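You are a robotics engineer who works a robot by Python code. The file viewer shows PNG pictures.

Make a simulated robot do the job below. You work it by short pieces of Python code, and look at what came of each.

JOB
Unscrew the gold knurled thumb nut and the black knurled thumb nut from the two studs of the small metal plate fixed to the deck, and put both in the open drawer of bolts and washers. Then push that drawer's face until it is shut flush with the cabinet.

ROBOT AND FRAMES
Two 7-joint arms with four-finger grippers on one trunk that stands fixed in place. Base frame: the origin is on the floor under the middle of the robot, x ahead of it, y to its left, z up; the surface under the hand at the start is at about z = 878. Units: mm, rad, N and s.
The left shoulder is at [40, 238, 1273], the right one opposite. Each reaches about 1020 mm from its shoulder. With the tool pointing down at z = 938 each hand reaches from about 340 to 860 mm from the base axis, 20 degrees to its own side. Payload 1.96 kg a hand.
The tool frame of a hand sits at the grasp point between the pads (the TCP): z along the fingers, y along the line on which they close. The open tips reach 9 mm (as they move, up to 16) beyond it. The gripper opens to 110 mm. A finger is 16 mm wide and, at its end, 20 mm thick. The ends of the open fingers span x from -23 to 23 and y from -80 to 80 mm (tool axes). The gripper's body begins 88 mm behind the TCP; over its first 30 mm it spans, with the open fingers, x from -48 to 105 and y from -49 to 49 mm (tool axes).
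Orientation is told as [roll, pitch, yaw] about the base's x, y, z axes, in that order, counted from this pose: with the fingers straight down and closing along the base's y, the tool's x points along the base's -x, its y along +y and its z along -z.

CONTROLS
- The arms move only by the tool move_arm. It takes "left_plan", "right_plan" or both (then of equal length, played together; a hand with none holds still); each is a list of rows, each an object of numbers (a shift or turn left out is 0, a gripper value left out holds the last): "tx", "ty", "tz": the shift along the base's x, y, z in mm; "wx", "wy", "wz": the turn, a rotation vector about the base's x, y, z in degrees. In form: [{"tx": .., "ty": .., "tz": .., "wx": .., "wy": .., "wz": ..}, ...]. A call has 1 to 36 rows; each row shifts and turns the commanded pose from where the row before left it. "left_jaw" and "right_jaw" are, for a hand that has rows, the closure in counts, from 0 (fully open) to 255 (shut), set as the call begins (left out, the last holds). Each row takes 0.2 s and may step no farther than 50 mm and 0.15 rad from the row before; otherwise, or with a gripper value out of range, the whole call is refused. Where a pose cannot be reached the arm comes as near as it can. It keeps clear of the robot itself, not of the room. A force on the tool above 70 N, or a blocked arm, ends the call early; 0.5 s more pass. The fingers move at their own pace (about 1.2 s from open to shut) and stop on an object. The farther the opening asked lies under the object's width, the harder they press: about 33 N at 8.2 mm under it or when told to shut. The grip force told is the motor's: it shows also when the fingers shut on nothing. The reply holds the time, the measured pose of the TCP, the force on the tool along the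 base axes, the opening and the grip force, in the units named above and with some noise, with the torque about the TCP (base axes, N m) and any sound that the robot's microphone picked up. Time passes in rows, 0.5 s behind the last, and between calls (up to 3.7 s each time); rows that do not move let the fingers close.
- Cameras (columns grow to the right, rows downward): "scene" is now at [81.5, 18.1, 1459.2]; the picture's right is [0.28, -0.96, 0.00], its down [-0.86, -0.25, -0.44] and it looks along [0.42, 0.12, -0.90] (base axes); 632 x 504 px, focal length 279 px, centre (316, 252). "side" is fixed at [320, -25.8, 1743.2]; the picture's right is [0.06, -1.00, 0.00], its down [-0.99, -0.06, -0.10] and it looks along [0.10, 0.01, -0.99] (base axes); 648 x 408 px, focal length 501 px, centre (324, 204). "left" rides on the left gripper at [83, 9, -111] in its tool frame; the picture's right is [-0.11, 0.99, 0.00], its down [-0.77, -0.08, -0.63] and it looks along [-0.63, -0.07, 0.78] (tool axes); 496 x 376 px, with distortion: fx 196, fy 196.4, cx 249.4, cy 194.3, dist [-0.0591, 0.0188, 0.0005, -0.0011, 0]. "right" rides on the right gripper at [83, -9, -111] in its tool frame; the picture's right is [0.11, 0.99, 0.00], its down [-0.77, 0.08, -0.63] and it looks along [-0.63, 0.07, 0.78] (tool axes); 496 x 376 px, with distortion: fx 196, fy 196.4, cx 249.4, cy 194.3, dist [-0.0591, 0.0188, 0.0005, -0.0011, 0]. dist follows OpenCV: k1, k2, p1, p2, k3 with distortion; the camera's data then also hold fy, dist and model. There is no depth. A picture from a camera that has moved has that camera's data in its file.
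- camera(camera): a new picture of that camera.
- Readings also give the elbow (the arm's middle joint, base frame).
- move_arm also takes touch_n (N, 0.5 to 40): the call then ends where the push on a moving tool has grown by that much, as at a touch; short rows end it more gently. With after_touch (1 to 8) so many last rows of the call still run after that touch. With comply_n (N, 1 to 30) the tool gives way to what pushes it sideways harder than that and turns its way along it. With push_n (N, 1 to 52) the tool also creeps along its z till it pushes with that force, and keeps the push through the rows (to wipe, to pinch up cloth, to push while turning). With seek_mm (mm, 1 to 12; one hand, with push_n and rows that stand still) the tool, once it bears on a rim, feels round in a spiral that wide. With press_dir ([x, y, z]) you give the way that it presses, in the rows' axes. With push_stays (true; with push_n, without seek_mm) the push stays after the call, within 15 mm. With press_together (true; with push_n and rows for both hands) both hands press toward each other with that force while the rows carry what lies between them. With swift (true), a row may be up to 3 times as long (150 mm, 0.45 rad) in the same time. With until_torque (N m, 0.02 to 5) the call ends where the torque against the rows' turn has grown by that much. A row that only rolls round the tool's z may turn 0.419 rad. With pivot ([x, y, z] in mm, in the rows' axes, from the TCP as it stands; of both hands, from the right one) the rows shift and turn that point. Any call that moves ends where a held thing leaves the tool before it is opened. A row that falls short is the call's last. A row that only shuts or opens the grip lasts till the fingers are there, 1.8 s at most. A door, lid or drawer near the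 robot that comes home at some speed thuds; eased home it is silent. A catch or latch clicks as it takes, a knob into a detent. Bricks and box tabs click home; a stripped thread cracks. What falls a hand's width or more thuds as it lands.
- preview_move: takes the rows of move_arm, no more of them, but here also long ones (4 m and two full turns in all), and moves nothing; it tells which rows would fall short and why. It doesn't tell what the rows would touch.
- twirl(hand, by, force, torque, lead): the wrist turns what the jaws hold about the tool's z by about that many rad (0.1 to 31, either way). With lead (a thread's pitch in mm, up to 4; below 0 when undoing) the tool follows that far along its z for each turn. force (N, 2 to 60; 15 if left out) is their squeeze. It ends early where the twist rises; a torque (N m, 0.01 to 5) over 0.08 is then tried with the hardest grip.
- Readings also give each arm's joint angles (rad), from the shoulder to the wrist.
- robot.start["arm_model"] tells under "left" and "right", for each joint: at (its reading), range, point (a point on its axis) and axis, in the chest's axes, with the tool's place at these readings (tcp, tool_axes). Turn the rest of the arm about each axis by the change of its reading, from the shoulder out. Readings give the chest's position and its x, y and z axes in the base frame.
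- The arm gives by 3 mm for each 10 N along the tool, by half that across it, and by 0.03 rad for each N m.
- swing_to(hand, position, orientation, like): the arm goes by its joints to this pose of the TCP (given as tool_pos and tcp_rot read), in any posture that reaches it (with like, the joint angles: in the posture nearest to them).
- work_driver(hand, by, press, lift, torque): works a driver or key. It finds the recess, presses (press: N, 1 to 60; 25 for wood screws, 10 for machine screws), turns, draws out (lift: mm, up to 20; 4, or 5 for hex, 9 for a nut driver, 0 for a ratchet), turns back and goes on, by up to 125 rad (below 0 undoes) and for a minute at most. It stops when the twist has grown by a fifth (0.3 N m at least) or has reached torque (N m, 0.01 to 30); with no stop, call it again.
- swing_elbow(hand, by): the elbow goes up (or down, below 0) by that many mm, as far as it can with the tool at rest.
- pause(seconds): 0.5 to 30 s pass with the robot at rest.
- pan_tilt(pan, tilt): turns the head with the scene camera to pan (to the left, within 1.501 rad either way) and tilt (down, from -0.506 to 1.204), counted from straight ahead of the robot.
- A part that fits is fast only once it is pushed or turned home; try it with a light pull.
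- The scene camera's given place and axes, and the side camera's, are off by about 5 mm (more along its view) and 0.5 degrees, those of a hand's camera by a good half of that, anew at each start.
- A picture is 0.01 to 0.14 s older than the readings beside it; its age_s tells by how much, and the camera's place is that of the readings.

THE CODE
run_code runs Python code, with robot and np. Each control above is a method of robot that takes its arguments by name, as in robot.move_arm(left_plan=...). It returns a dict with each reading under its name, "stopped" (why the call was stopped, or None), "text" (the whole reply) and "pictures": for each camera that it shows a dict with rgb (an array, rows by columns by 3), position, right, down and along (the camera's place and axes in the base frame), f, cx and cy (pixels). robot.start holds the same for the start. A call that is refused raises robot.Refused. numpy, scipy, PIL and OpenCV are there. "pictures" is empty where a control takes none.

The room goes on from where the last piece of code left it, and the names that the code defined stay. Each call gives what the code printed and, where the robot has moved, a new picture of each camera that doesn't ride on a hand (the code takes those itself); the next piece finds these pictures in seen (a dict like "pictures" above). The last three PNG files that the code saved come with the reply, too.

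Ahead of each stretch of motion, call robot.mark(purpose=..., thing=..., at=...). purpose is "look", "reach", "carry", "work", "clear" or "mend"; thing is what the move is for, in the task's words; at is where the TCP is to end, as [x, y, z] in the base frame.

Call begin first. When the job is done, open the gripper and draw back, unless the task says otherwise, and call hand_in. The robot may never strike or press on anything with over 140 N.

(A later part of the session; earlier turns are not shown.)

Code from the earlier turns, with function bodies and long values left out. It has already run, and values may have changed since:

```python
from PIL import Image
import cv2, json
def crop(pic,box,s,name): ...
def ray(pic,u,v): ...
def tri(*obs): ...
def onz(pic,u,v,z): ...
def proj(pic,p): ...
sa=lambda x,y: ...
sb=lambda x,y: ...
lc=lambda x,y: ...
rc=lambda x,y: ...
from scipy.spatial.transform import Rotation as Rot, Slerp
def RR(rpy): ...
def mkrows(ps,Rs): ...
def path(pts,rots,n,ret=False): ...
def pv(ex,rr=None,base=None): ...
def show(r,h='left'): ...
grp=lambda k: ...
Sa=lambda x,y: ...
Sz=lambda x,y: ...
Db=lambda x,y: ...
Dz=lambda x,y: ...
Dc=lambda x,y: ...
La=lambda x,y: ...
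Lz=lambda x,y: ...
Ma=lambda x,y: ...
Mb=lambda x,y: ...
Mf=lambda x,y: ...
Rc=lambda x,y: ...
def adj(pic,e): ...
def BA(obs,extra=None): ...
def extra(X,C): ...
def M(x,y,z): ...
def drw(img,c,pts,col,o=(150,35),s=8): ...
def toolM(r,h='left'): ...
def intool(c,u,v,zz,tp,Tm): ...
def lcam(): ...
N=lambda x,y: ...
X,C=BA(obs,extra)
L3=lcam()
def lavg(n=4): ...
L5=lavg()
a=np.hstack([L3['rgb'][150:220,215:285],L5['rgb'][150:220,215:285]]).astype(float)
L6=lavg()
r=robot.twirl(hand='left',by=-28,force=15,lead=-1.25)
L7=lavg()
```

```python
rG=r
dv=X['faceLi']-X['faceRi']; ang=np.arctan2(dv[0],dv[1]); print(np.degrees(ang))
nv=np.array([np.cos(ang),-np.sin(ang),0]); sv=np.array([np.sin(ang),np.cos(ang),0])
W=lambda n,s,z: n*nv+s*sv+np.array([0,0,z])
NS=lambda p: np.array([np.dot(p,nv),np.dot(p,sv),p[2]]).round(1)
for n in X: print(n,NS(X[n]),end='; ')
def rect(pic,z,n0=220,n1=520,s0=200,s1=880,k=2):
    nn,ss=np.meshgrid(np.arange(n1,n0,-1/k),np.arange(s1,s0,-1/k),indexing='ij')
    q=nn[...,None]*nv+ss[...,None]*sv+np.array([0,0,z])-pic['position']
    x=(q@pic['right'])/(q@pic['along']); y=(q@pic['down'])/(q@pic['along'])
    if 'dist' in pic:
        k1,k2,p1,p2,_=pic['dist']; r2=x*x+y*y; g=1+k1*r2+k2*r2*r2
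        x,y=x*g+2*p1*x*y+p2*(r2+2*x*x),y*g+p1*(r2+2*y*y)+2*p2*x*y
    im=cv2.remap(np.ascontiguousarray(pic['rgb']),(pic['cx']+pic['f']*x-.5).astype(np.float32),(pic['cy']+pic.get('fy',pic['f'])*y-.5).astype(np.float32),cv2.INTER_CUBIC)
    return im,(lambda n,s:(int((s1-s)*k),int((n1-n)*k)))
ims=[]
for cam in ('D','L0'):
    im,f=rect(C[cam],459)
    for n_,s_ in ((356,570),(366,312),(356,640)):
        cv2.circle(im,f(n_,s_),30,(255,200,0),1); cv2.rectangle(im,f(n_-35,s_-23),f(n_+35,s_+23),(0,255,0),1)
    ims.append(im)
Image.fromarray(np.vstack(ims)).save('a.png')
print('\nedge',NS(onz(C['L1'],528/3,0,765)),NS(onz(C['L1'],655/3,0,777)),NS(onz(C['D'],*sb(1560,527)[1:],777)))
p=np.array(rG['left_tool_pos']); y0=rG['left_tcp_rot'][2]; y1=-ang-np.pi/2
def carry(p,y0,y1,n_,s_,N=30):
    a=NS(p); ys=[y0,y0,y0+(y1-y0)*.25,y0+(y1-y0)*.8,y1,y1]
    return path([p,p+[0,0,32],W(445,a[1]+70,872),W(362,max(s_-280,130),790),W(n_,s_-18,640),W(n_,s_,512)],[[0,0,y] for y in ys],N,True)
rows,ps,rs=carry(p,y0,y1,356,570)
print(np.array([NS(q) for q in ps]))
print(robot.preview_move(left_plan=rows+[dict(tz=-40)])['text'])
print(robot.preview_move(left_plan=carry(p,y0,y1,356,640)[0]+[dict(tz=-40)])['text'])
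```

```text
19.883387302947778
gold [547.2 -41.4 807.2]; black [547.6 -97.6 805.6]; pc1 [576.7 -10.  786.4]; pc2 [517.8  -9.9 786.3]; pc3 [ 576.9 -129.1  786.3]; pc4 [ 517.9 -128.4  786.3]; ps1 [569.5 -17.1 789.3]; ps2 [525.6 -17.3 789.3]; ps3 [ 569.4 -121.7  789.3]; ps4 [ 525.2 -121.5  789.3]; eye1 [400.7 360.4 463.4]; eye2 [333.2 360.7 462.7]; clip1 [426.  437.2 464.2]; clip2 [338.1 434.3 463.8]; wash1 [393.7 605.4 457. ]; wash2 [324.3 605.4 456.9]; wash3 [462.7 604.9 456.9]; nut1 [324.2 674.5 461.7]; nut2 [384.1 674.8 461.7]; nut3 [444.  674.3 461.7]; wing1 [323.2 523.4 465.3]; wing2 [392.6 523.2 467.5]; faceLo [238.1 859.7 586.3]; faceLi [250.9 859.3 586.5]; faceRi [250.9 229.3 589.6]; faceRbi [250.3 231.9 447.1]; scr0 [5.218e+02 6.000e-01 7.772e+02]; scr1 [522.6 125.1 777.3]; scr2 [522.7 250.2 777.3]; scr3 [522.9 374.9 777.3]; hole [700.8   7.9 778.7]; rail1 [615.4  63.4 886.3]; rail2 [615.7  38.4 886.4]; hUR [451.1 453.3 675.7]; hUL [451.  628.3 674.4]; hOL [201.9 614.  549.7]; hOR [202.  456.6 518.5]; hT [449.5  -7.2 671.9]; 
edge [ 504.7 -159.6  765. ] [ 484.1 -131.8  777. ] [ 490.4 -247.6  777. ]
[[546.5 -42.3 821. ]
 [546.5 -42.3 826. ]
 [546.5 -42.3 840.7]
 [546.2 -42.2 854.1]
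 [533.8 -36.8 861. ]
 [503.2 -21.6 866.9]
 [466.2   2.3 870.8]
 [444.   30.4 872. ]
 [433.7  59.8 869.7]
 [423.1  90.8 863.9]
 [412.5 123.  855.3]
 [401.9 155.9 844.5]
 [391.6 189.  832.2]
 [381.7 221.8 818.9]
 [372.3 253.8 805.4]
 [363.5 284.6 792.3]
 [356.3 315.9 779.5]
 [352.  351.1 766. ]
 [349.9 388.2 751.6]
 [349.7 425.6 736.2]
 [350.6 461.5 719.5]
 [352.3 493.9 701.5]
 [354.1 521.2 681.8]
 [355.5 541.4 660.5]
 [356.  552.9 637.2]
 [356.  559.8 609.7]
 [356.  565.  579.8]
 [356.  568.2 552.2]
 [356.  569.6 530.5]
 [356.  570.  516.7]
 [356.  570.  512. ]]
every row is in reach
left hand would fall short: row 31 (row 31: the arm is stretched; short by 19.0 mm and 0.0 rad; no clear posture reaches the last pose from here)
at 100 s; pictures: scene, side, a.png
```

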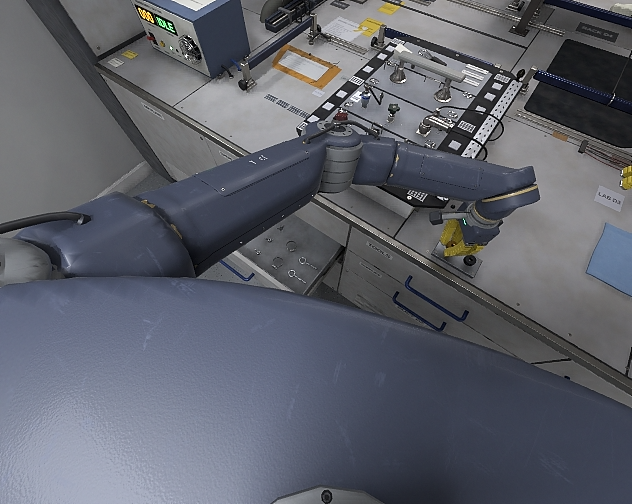

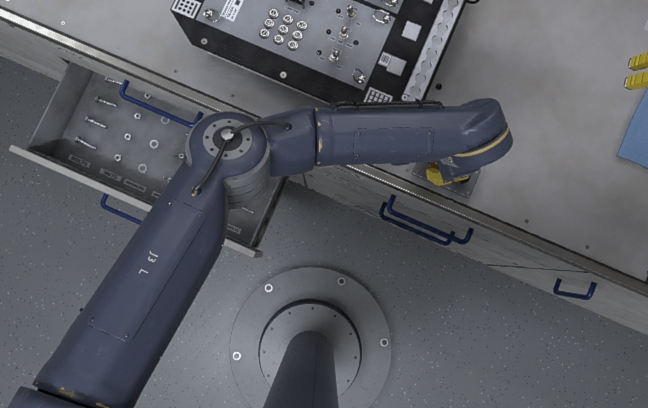

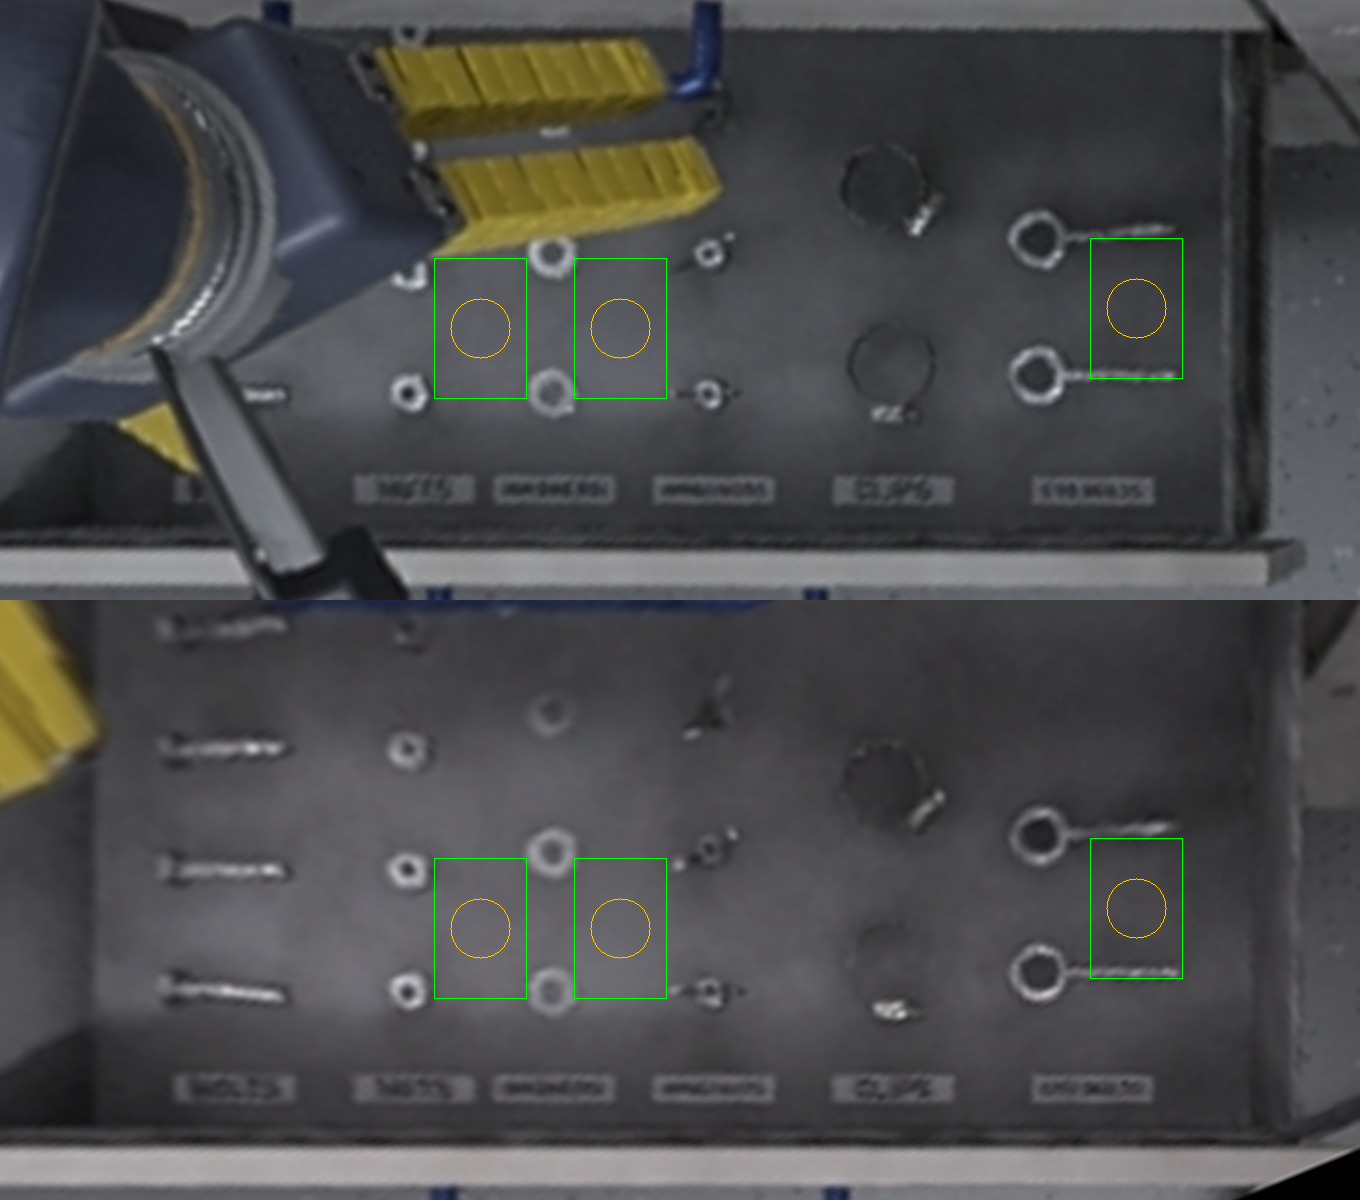

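```python
robot.mark(purpose='carry',thing='gold knurled thumb nut',at=W(357,572,480).round().tolist())
rows,ps,rs=carry(p,y0,y1,357,572,28)
r=robot.move_arm(left_plan=rows); show(r); print(NS(r['left_tool_pos']),NS(r['left_elbow']))
L8=lavg(2); crop(L8,(0,0,496,376),3,'a.png')
for n in ('wash1','wash2','wash3','nut1','nut2','nut3'): print(n,(proj(L8,X[n])*3).round())
```

```text
t 105.4 stop None pos [528.9, 415.5, 511.7] rot [0.008, 0.018, -1.916] F [0.2, 0.1, -1.1] M [0.02, -0.02, -0.03] w 9.0 gf 34.7 q [0.812, 0.609, -1.765, 0.869, -1.95, 0.805, 1.429]
[356.1 570.6 511.7] [ 135.4  545.1 1009.6]
wash1 [878. 333.]
wash2 [625. 361.]
wash3 [1135.  311.]
nut1 [544.  29.]
nut2 [840. -17.]
nut3 [1154.  -59.]
at 105 s; pictures: scene, side, a.png
```

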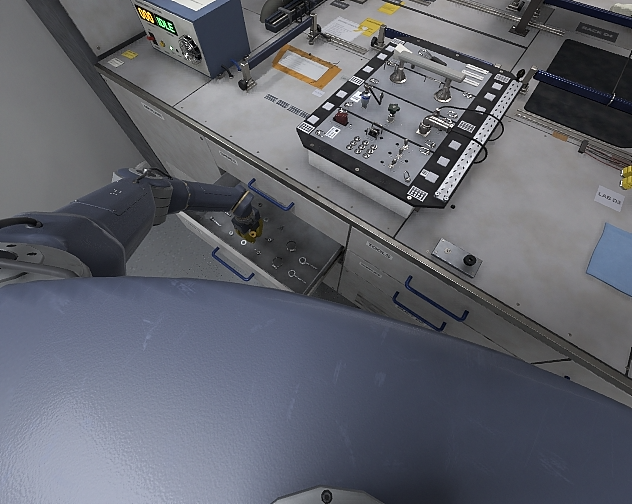

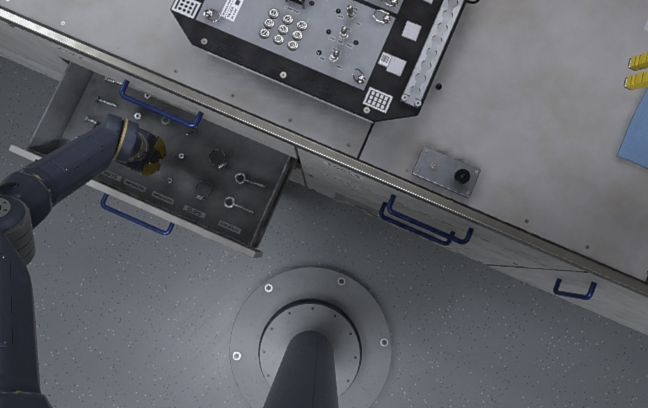

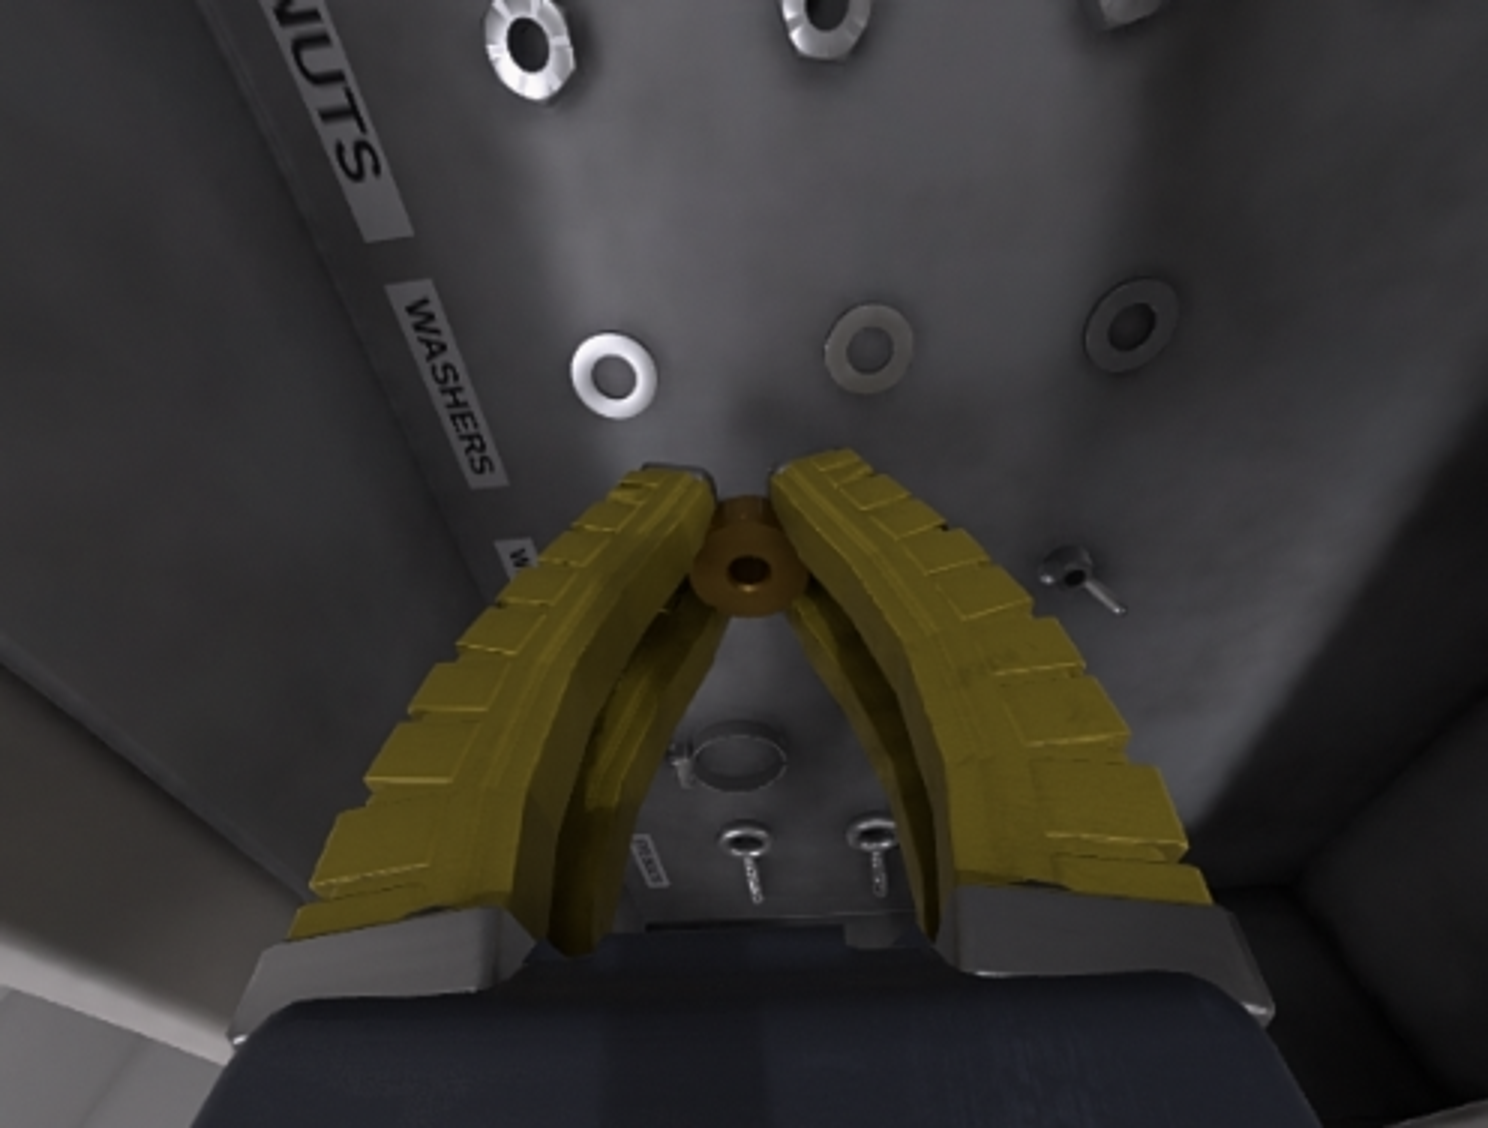

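```python
r=robot.move_arm(left_plan=[dict(tz=-5,wx=-.1,wy=-.25)]*4+[dict(tz=-3.5)]+[dict(tz=-2)]*8,touch_n=3); show(r)
L9=lavg(2); crop(L9,(150,90,350,290),5,'a.png')
```

```text
t 108.6 stop stopped in row 13 (left hand): the force on the tool changed by as much as was asked; the commanded pose now lies on the row's line, as far along as the tool got pos [528.2, 416.3, 475.2] rot [0.022, 0.017, -1.914] F [-0.4, -0.3, 0.5] M [0.0, 0.04, 0.0] w 10.2 gf 34.3 q [0.74, 0.51, -1.698, 0.644, -1.841, 0.754, 1.258]
at 109 s; pictures: scene, side, a.png
```

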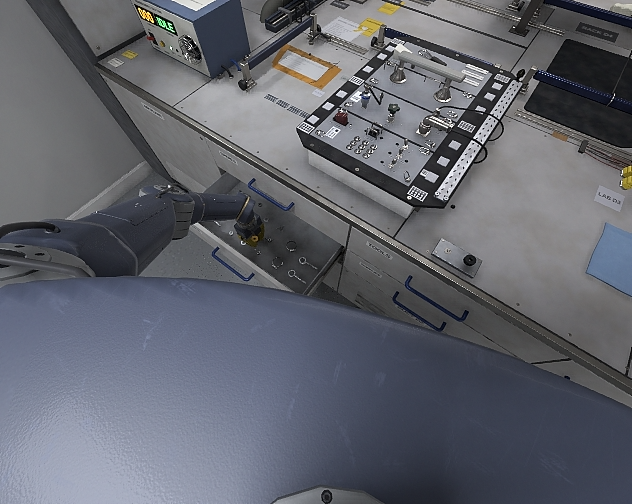

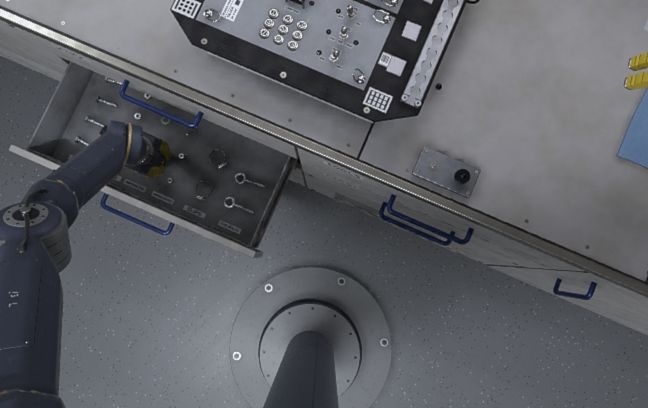

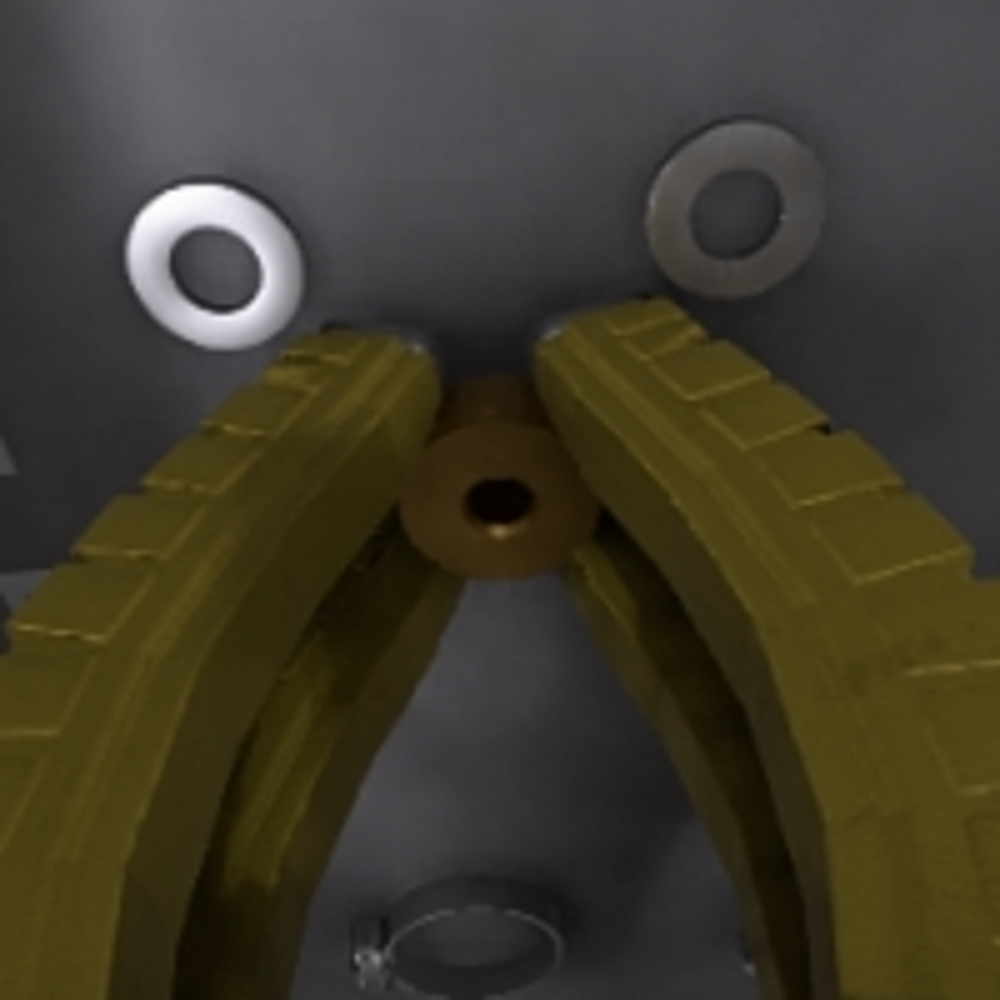

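```python
rP=r; p=np.array(r['left_tool_pos']); a=NS(p)
B=np.array([479.3,-278.8,808.5])
def ramp(n,i0,i1,e=3):
    v=np.zeros(n); m=i1-i0; k=np.arange(m)+.5; v[i0:i1]=np.minimum(1,np.minimum(k,m-k)/e); return v/v.sum()
def toblack(yaw,N=36):
    rows,ps,_=path([p,p+[0,0,45],W(352,a[1]-25,660),W(355,300,810),W(450,30,872),B+[0,0,42]],[[0,0,0]]*6,N,True)
    dy=yaw-(rP['left_tcp_rot'][2]+2*np.pi)
    for q,w in zip(rows,ramp(N,7,N)): q['wz']=float(np.degrees(dy*w))
    return rows,ps
rows,ps=toblack(.55)
print(np.c_[[NS(q) for q in ps[1:]],np.cumsum([q['wz'] for q in rows]).round()], max(abs(q['wz']) for q in rows))
print(robot.preview_move(left_plan=rows)['text'])
def merge(rows,k): return [{c:sum(q.get(c,0) for q in rows[i:i+k]) for c in ('tx','ty','tz','wx','wy','wz')} for i in range(0,len(rows),k)]
print(robot.preview_move(left_plan=merge(rows,2)+[dict(tz=-14)]*3+[dict(wz=25)]*10+[dict(tz=14)])['text'])
print(robot.preview_move(left_plan=merge(rows,2)+[dict(tz=-14)]*3+[dict(ty=-3)]*10)['text'])
```

```text
[[ 3.551e+02  5.711e+02  4.783e+02 -0.000e+00]
 [ 3.551e+02  5.711e+02  4.873e+02 -0.000e+00]
 [ 3.551e+02  5.711e+02  5.019e+02 -0.000e+00]
 [ 3.551e+02  5.711e+02  5.215e+02 -0.000e+00]
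 [ 3.550e+02  5.700e+02  5.463e+02 -0.000e+00]
 [ 3.545e+02  5.667e+02  5.755e+02 -0.000e+00]
 [ 3.537e+02  5.611e+02  6.067e+02 -0.000e+00]
 [ 3.528e+02  5.539e+02  6.363e+02 -1.000e+00]
 [ 3.520e+02  5.457e+02  6.610e+02 -6.000e+00]
 [ 3.505e+02  5.334e+02  6.821e+02 -1.300e+01]
 [ 3.483e+02  5.146e+02  7.022e+02 -2.100e+01]
 [ 3.457e+02  4.907e+02  7.211e+02 -2.900e+01]
 [ 3.434e+02  4.628e+02  7.388e+02 -3.800e+01]
 [ 3.418e+02  4.323e+02  7.553e+02 -4.600e+01]
 [ 3.414e+02  4.003e+02  7.704e+02 -5.500e+01]
 [ 3.426e+02  3.683e+02  7.841e+02 -6.300e+01]
 [ 3.461e+02  3.373e+02  7.962e+02 -7.200e+01]
 [ 3.523e+02  3.087e+02  8.068e+02 -8.000e+01]
 [ 3.610e+02  2.825e+02  8.162e+02 -8.800e+01]
 [ 3.702e+02  2.555e+02  8.256e+02 -9.700e+01]
 [ 3.799e+02  2.277e+02  8.347e+02 -1.050e+02]
 [ 3.898e+02  1.992e+02  8.434e+02 -1.140e+02]
 [ 4.000e+02  1.702e+02  8.513e+02 -1.220e+02]
 [ 4.103e+02  1.410e+02  8.583e+02 -1.300e+02]
 [ 4.207e+02  1.118e+02  8.642e+02 -1.390e+02]
 [ 4.310e+02  8.280e+01  8.685e+02 -1.470e+02]
 [ 4.413e+02  5.410e+01  8.712e+02 -1.560e+02]
 [ 4.515e+02  2.610e+01  8.720e+02 -1.640e+02]
 [ 4.644e+02 -5.000e-01  8.709e+02 -1.730e+02]
 [ 4.805e+02 -2.460e+01  8.684e+02 -1.810e+02]
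 [ 4.975e+02 -4.600e+01  8.649e+02 -1.890e+02]
 [ 5.135e+02 -6.430e+01  8.608e+02 -1.980e+02]
 [ 5.271e+02 -7.910e+01  8.568e+02 -2.060e+02]
 [ 5.373e+02 -9.010e+01  8.535e+02 -2.130e+02]
 [ 5.435e+02 -9.690e+01  8.513e+02 -2.170e+02]
 [ 5.455e+02 -9.920e+01  8.505e+02 -2.190e+02]] 8.416276895375583
every row is in reach
every row is in reach
left hand would fall short: row 23, 24, 25, 26, 27, 28, 29, 30, 31 (row 23: the arm would meet the robot's body; short by 6.0 mm and 0.0 rad; no clear posture reaches the last pose from here; it does with the tool turned by [-0.227, -0.14, 0.0] rad about the base axes)
at 109 s; pictures: scene, side
```

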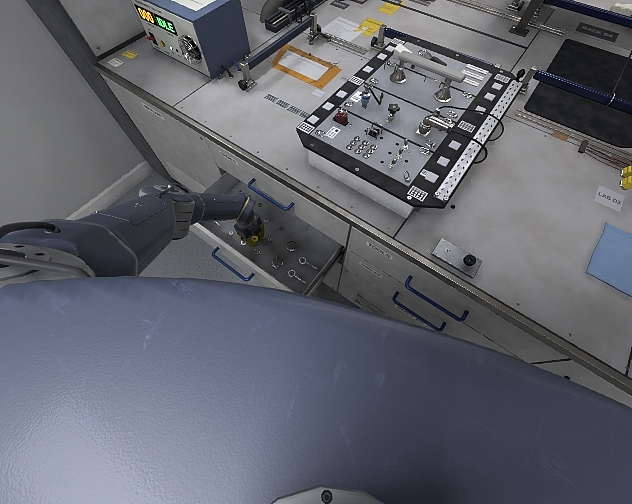

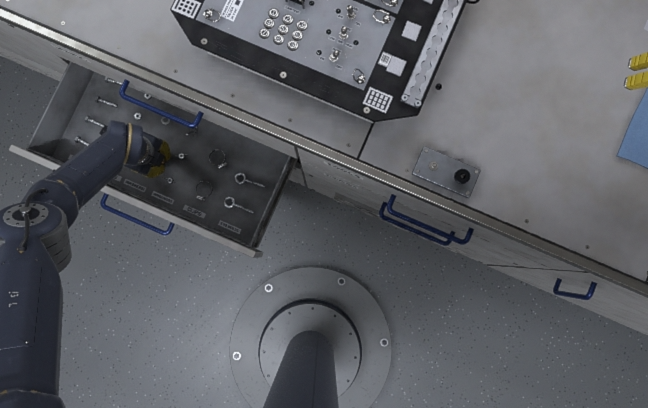

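```python
def toblack2(yaw,tilt,N=36):
    _,ps=toblack(yaw,N)
    ys=rP['left_tcp_rot'][2]+2*np.pi; wy=np.r_[0,np.cumsum(ramp(N,6,N))]; wt=np.r_[0,np.cumsum(ramp(N,14,N-2))]
    Rs=[Rot.from_rotvec(np.array([tilt[0],tilt[1],0])*b)*RR([0,0,ys+(yaw-ys)*a_]) for a_,b in zip(wy,wt)]
    return mkrows(ps,Rs)
for tilt in ((-.03,0),(-.026,-.015),(-.026,.015)):
    rows=toblack2(.55,tilt)
    print(tilt,robot.preview_move(left_plan=merge(rows,2)+[dict(tz=-14)]*3+[dict(ty=-1.5)]*15)['text'][:150])
rows=toblack2(.55,(-.028,-.01))
t=robot.preview_move(left_plan=rows)['text']; print(t)
if t.startswith('every'):
    robot.mark(purpose='clear',thing='gold knurled thumb nut',at=p.tolist())
    r=robot.move_arm(left_plan=[{}],left_jaw=190); show(r)
    La_=lcam(); crop(La_,(150,90,350,290),4,'b.png')
    robot.mark(purpose='reach',thing='black knurled thumb nut',at=B.tolist())
    r=robot.move_arm(left_plan=rows); show(r)
    LB=lavg(3); crop(LB,(150,70,350,270),6,'a.png'); rB=r
    for n in ('black','ps3','ps4','pc4'): print(n,((proj(LB,X[n])-[150,70])*6).round())
```

```text
(-0.03, 0) left hand would fall short: row 31, 32, 33, 34, 35, 36 (row 31: the arm would meet the robot's body; short by 4.0 mm and 0.0 rad; no clear posture rea
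(-0.026, -0.015) left hand would fall short: row 31, 32, 33, 34, 35, 36 (row 31: the arm would meet the robot's body; short by 4.0 mm and 0.0 rad; no clear posture rea
(-0.026, 0.015) left hand would fall short: row 30, 31, 32, 33, 34, 35, 36 (row 30: the arm would meet the robot's body; short by 4.0 mm and 0.0 rad; no clear posture
every row is in reach
t 109.4 stop None pos [528.5, 416.0, 475.7] rot [0.022, 0.015, -1.914] F [0.7, 0.0, 0.9] M [-0.03, 0.04, 0.03] w 29.4 gf 3.8 q [0.74, 0.511, -1.698, 0.646, -1.841, 0.756, 1.258]
t 117.1 stop None pos [480.5, -279.5, 852.2] rot [-0.002, 0.026, 0.549] F [0.1, 0.1, -1.0] M [0.0, 0.01, 0.0] w 29.4 gf 4.0 q [1.468, -0.41, -2.044, 1.091, -1.803, 1.335, -1.48]
black [602. 533.]
ps3 [395. 475.]
ps4 [596. 270.]
pc4 [598. 190.]
at 117 s; pictures: scene, side, b.png, a.png
```

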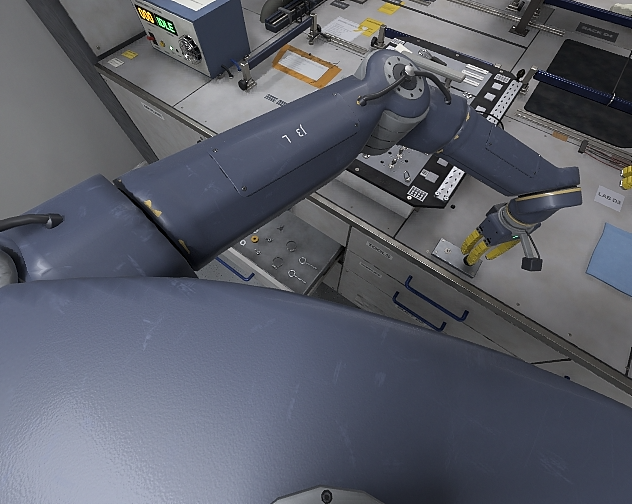

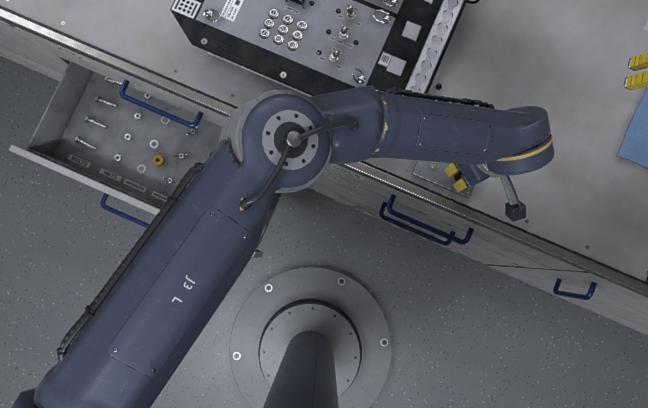

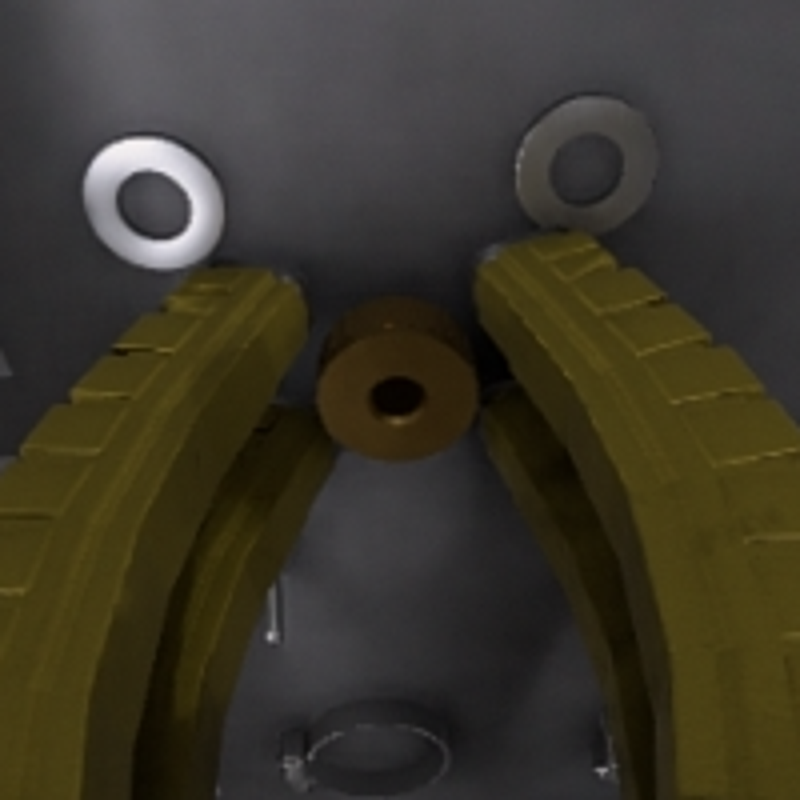

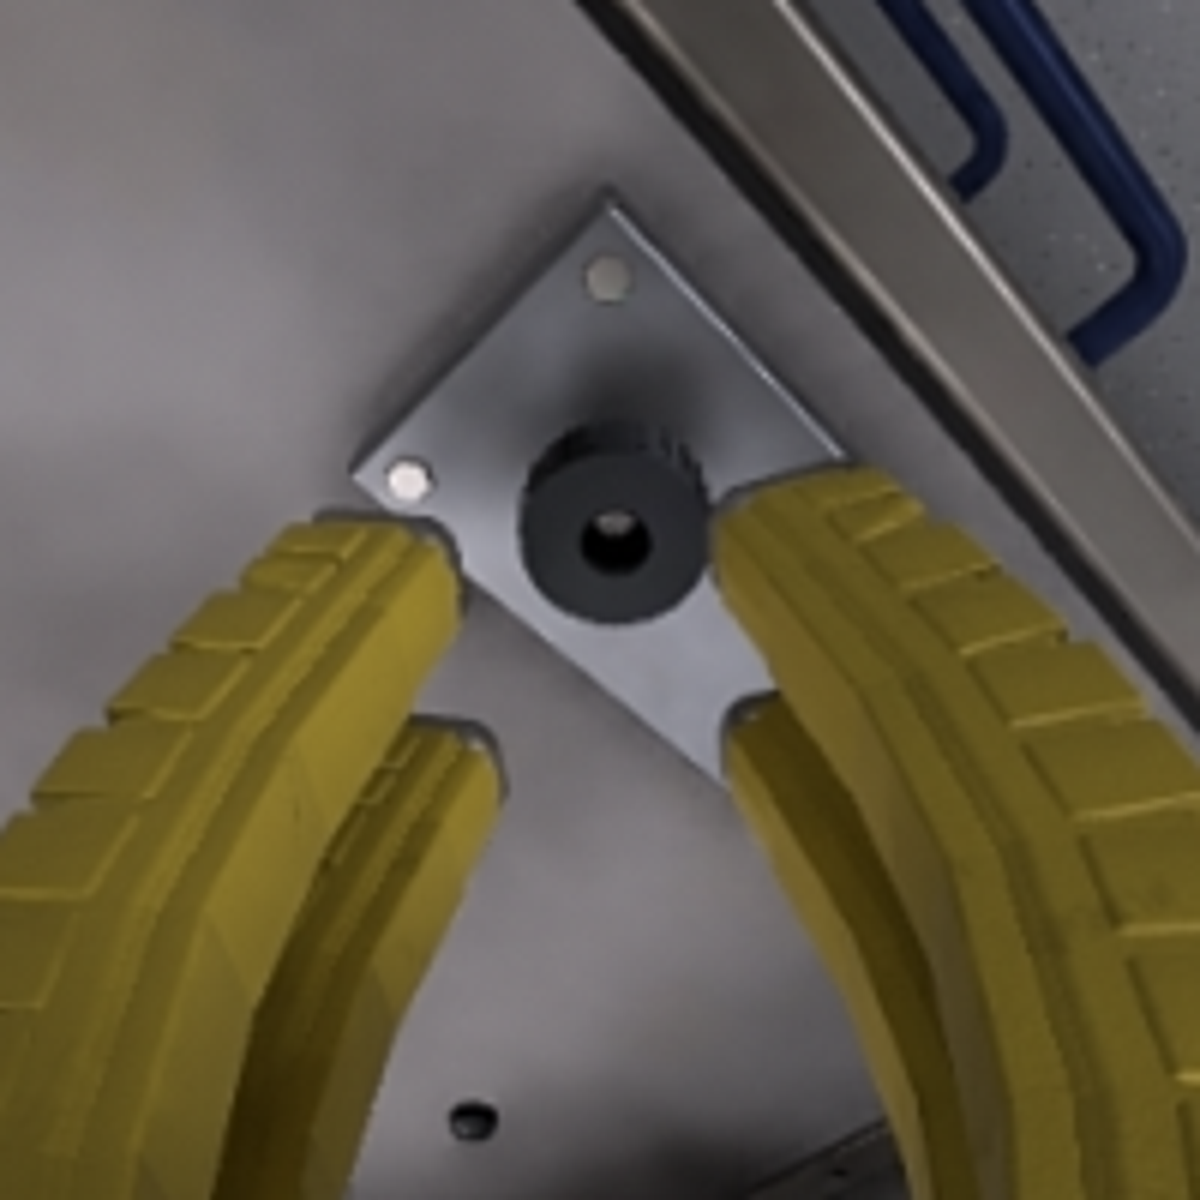

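```python
b=onz(LB,150+615/6,70+540/6,806.8); print(b)
b=b+2.0*np.array([-np.cos(.55),-np.sin(.55),0]); b[2]=807.5; print(b)
p=np.array(rB['left_tool_pos'])
R1=Rot.from_rotvec([-.015,-.021,0])
rows=path([p,b+[0,0,22],b],[Rot.identity(),R1,R1],7)
t=robot.preview_move(left_plan=rows)['text']; print(t)
if t.startswith('every') and np.linalg.norm((b-B)[:2])<5:
    robot.mark(purpose='reach',thing='black knurled thumb nut',at=b.tolist())
    r=robot.move_arm(left_plan=rows,touch_n=6); show(r)
    LB2=lavg(3); crop(LB2,(150,90,350,290),6,'a.png')
```

```text
[ 481.5 -276.2  806.8]
[ 479.79495096 -277.24537446  807.5       ]
every row is in reach
t 119.3 stop None pos [479.7, -275.9, 808.4] rot [-0.024, 0.012, 0.55] F [0.0, 1.2, 3.9] M [0.14, 0.01, -0.01] w 29.4 gf 4.6 q [1.365, -0.398, -2.04, 1.065, -1.92, 1.311, -1.456]
at 119 s; pictures: scene, side, a.png
```

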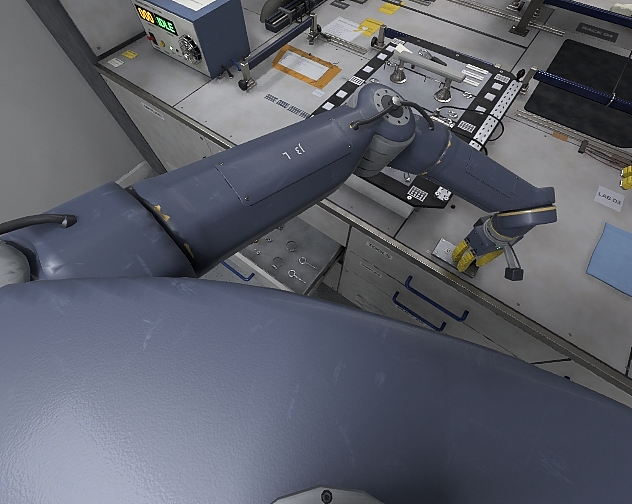

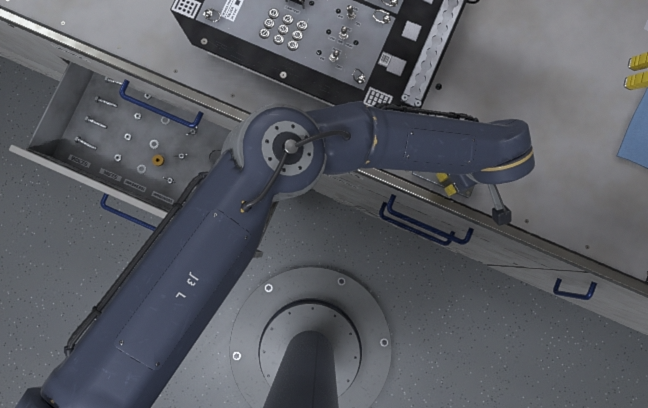

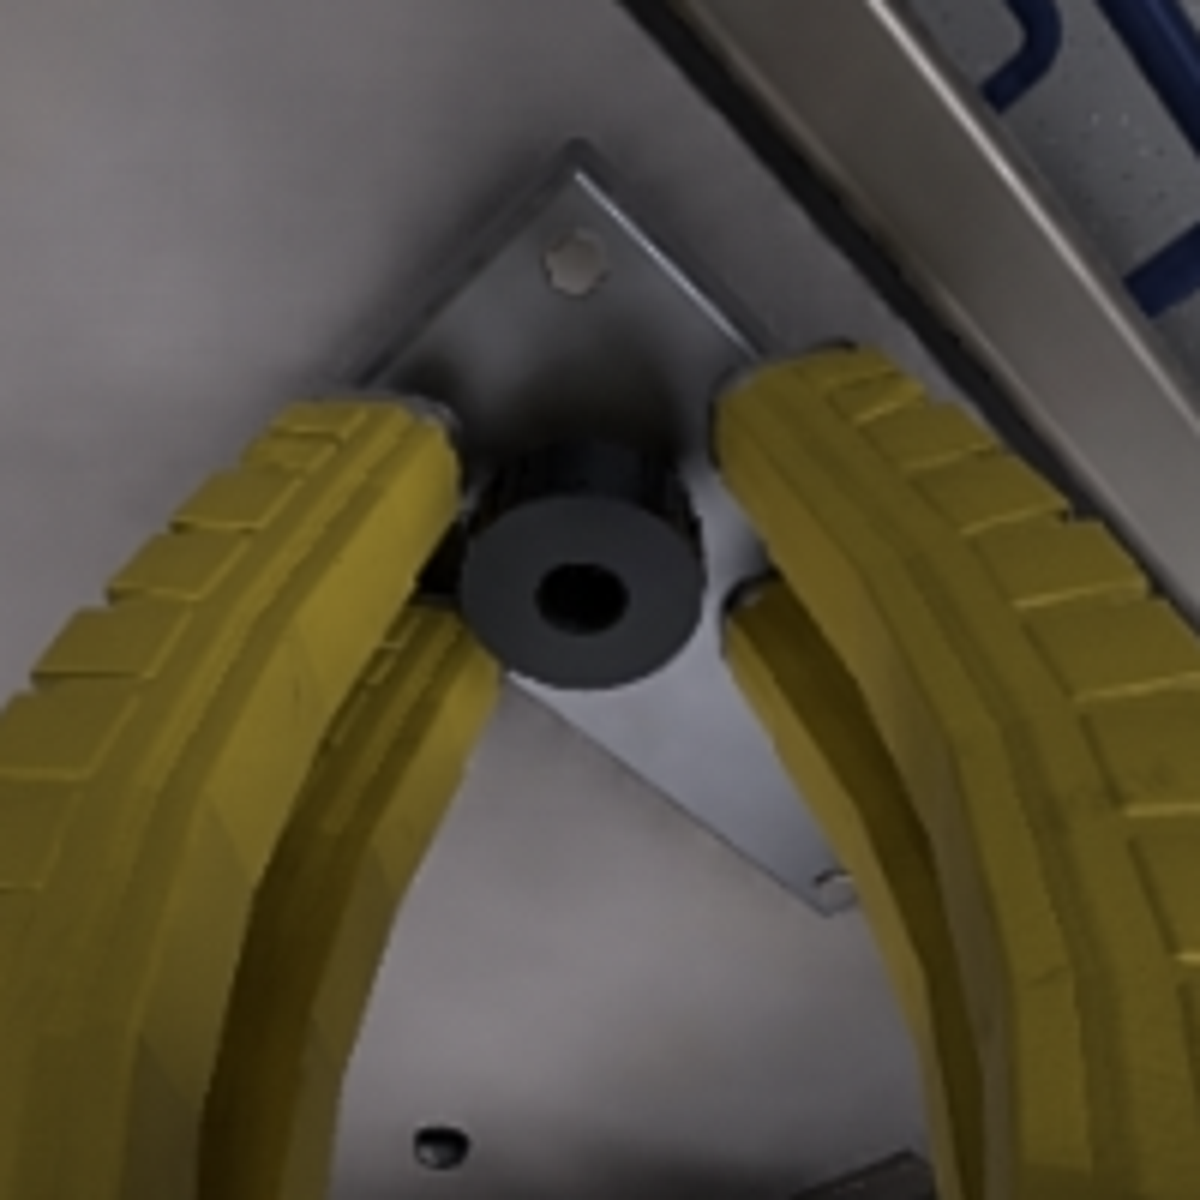

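```python
r=robot.move_arm(left_plan=[dict(tx=.9,ty=-1.7,tz=2.6)],left_jaw=208); show(r)
robot.mark(purpose='work',thing='black knurled thumb nut',at=[480.5,-277.6,815])
r=robot.twirl(hand='left',by=-19.8,force=15,torque=0.8,lead=-1.25); print(r['text'])
LB3=lavg(3); crop(LB3,(150,90,350,290),6,'a.png')
```

```text
t 119.9 stop None pos [479.4, -278.6, 808.6] rot [-0.032, 0.016, 0.55] F [0.6, 0.8, -0.5] M [-0.02, 0.01, 0.01] w 22.2 gf 4.3 q [1.367, -0.398, -2.037, 1.066, -1.922, 1.306, -1.452]
time: 162.1
left_tool_pos: [477.2, -278.9, 814.4]
left_tcp_rot: [0.01, -0.022, -1.641]
left_force: [-0.4, -0.9, 0.1]
left_mean force: [0.54, -0.09, -1.32]
left_moment: [0.0, 0.02, 0.01]
left_grip_width: 18.4
left_grip_force: 4.1
left_joint angles: [1.274, -0.363, -1.866, 1.077, -2.175, 1.491, 2.576]
left_elbow: [422.2, 53.4, 1147.5]
right_tool_pos: [590.2, -529.8, 1039.6]
right_tcp_rot: [-0.005, -0.002, -0.201]
right_force: [0.3, -0.9, 0.5]
right_mean force: [0.15, -0.14, 0.27]
right_moment: [0.0, -0.02, -0.01]
right_grip_width: 110.0
right_grip_force: 0.0
right_joint angles: [1.391, 1.119, -1.319, 1.504, 2.162, -2.033, 1.253]
right_elbow: [259.2, -622.1, 1241.4]
chest position: [1.0, 0.1, 1273.3]
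chest axes: [[1.0, 0.0, -0.0001], [0.0, 1.0, 0.0], [0.0001, 0.0, 1.0]]
head pan, tilt: [0.286, 1.117]
fingers rolled: -19.792
strokes: 7
at 162 s; pictures: scene, side, a.png
```

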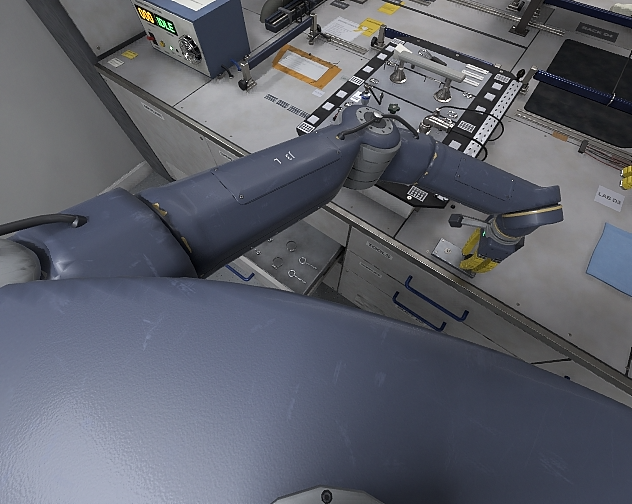

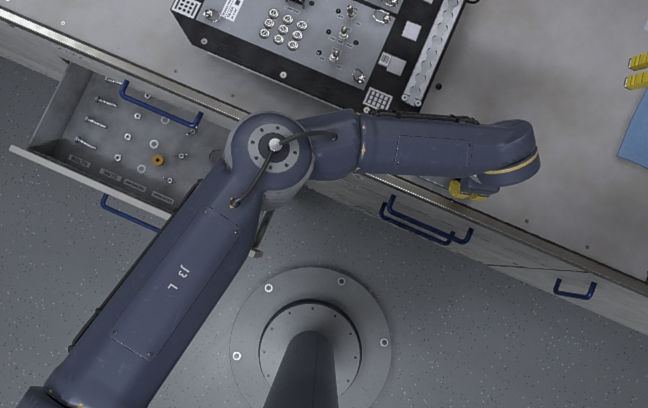

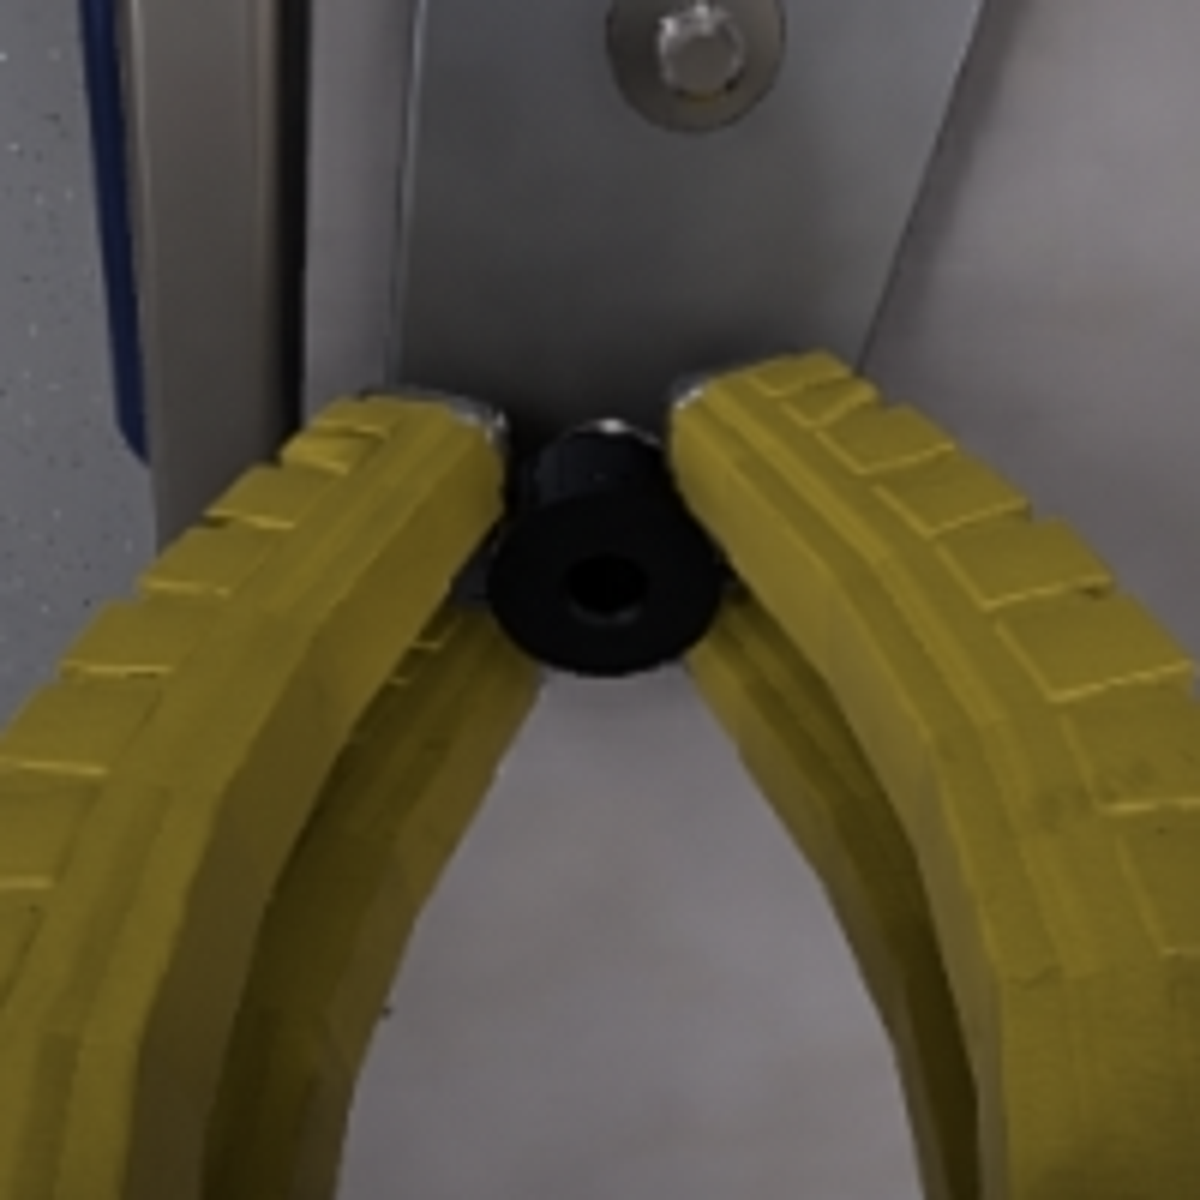

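```python
ax=-toolM(r)[:,2]; print(ax)
roll=lambda d,**k: dict(wx=float(ax[0]*d),wy=float(ax[1]*d),wz=float(ax[2]*d),**k)
robot.mark(purpose='work',thing='black knurled thumb nut',at=[478,-279,821])
r=robot.move_arm(left_plan=[roll(-4),roll(-8,tz=-1)]+[roll(-23)]*9+[roll(-8,tz=-1.3)],left_jaw=206); show(r)
r=robot.twirl(hand='left',by=-26,force=15,lead=-1.25); print(r['text'])
LB4=lavg(3); crop(LB4,(150,90,350,290),6,'a.png')
```

```text
[-0.00843219  0.02264439  0.99970802]
t 165.0 stop None pos [477.1, -277.1, 812.4] rot [-0.023, 0.004, 0.68] F [-0.8, -1.1, 0.3] M [0.01, -0.03, -0.01] w 22.7 gf 4.9 q [1.389, -0.41, -2.063, 1.077, -1.897, 1.302, -1.304]
time: 208.6
left_tool_pos: [478.0, -277.6, 822.5]
left_tcp_rot: [0.007, -0.021, -1.225]
left_force: [0.0, 0.6, -0.2]
left_moment: [-0.02, 0.02, 0.01]
left_grip_width: 9.2
left_grip_force: 34.4
left_joint angles: [1.255, -0.356, -1.812, 1.087, -2.251, 1.56, 2.965]
left_elbow: [421.7, 54.9, 1140.4]
right_tool_pos: [590.1, -529.8, 1039.6]
right_tcp_rot: [-0.005, -0.002, -0.201]
right_force: [-0.2, 0.2, -0.4]
right_moment: [-0.01, 0.0, 0.02]
right_grip_width: 110.0
right_grip_force: 0.1
right_joint angles: [1.391, 1.119, -1.319, 1.504, 2.162, -2.033, 1.253]
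right_elbow: [259.2, -622.1, 1241.4]
chest position: [0.9, 0.1, 1273.3]
chest axes: [[1.0, 0.0, 0.0], [0.0, 1.0, 0.0], [0.0, 0.0, 1.0]]
head pan, tilt: [0.286, 1.117]
fingers rolled: -20.071
strokes: 7
stopped: it has come off its thread and is still held
at 209 s; pictures: scene, side, a.png
```

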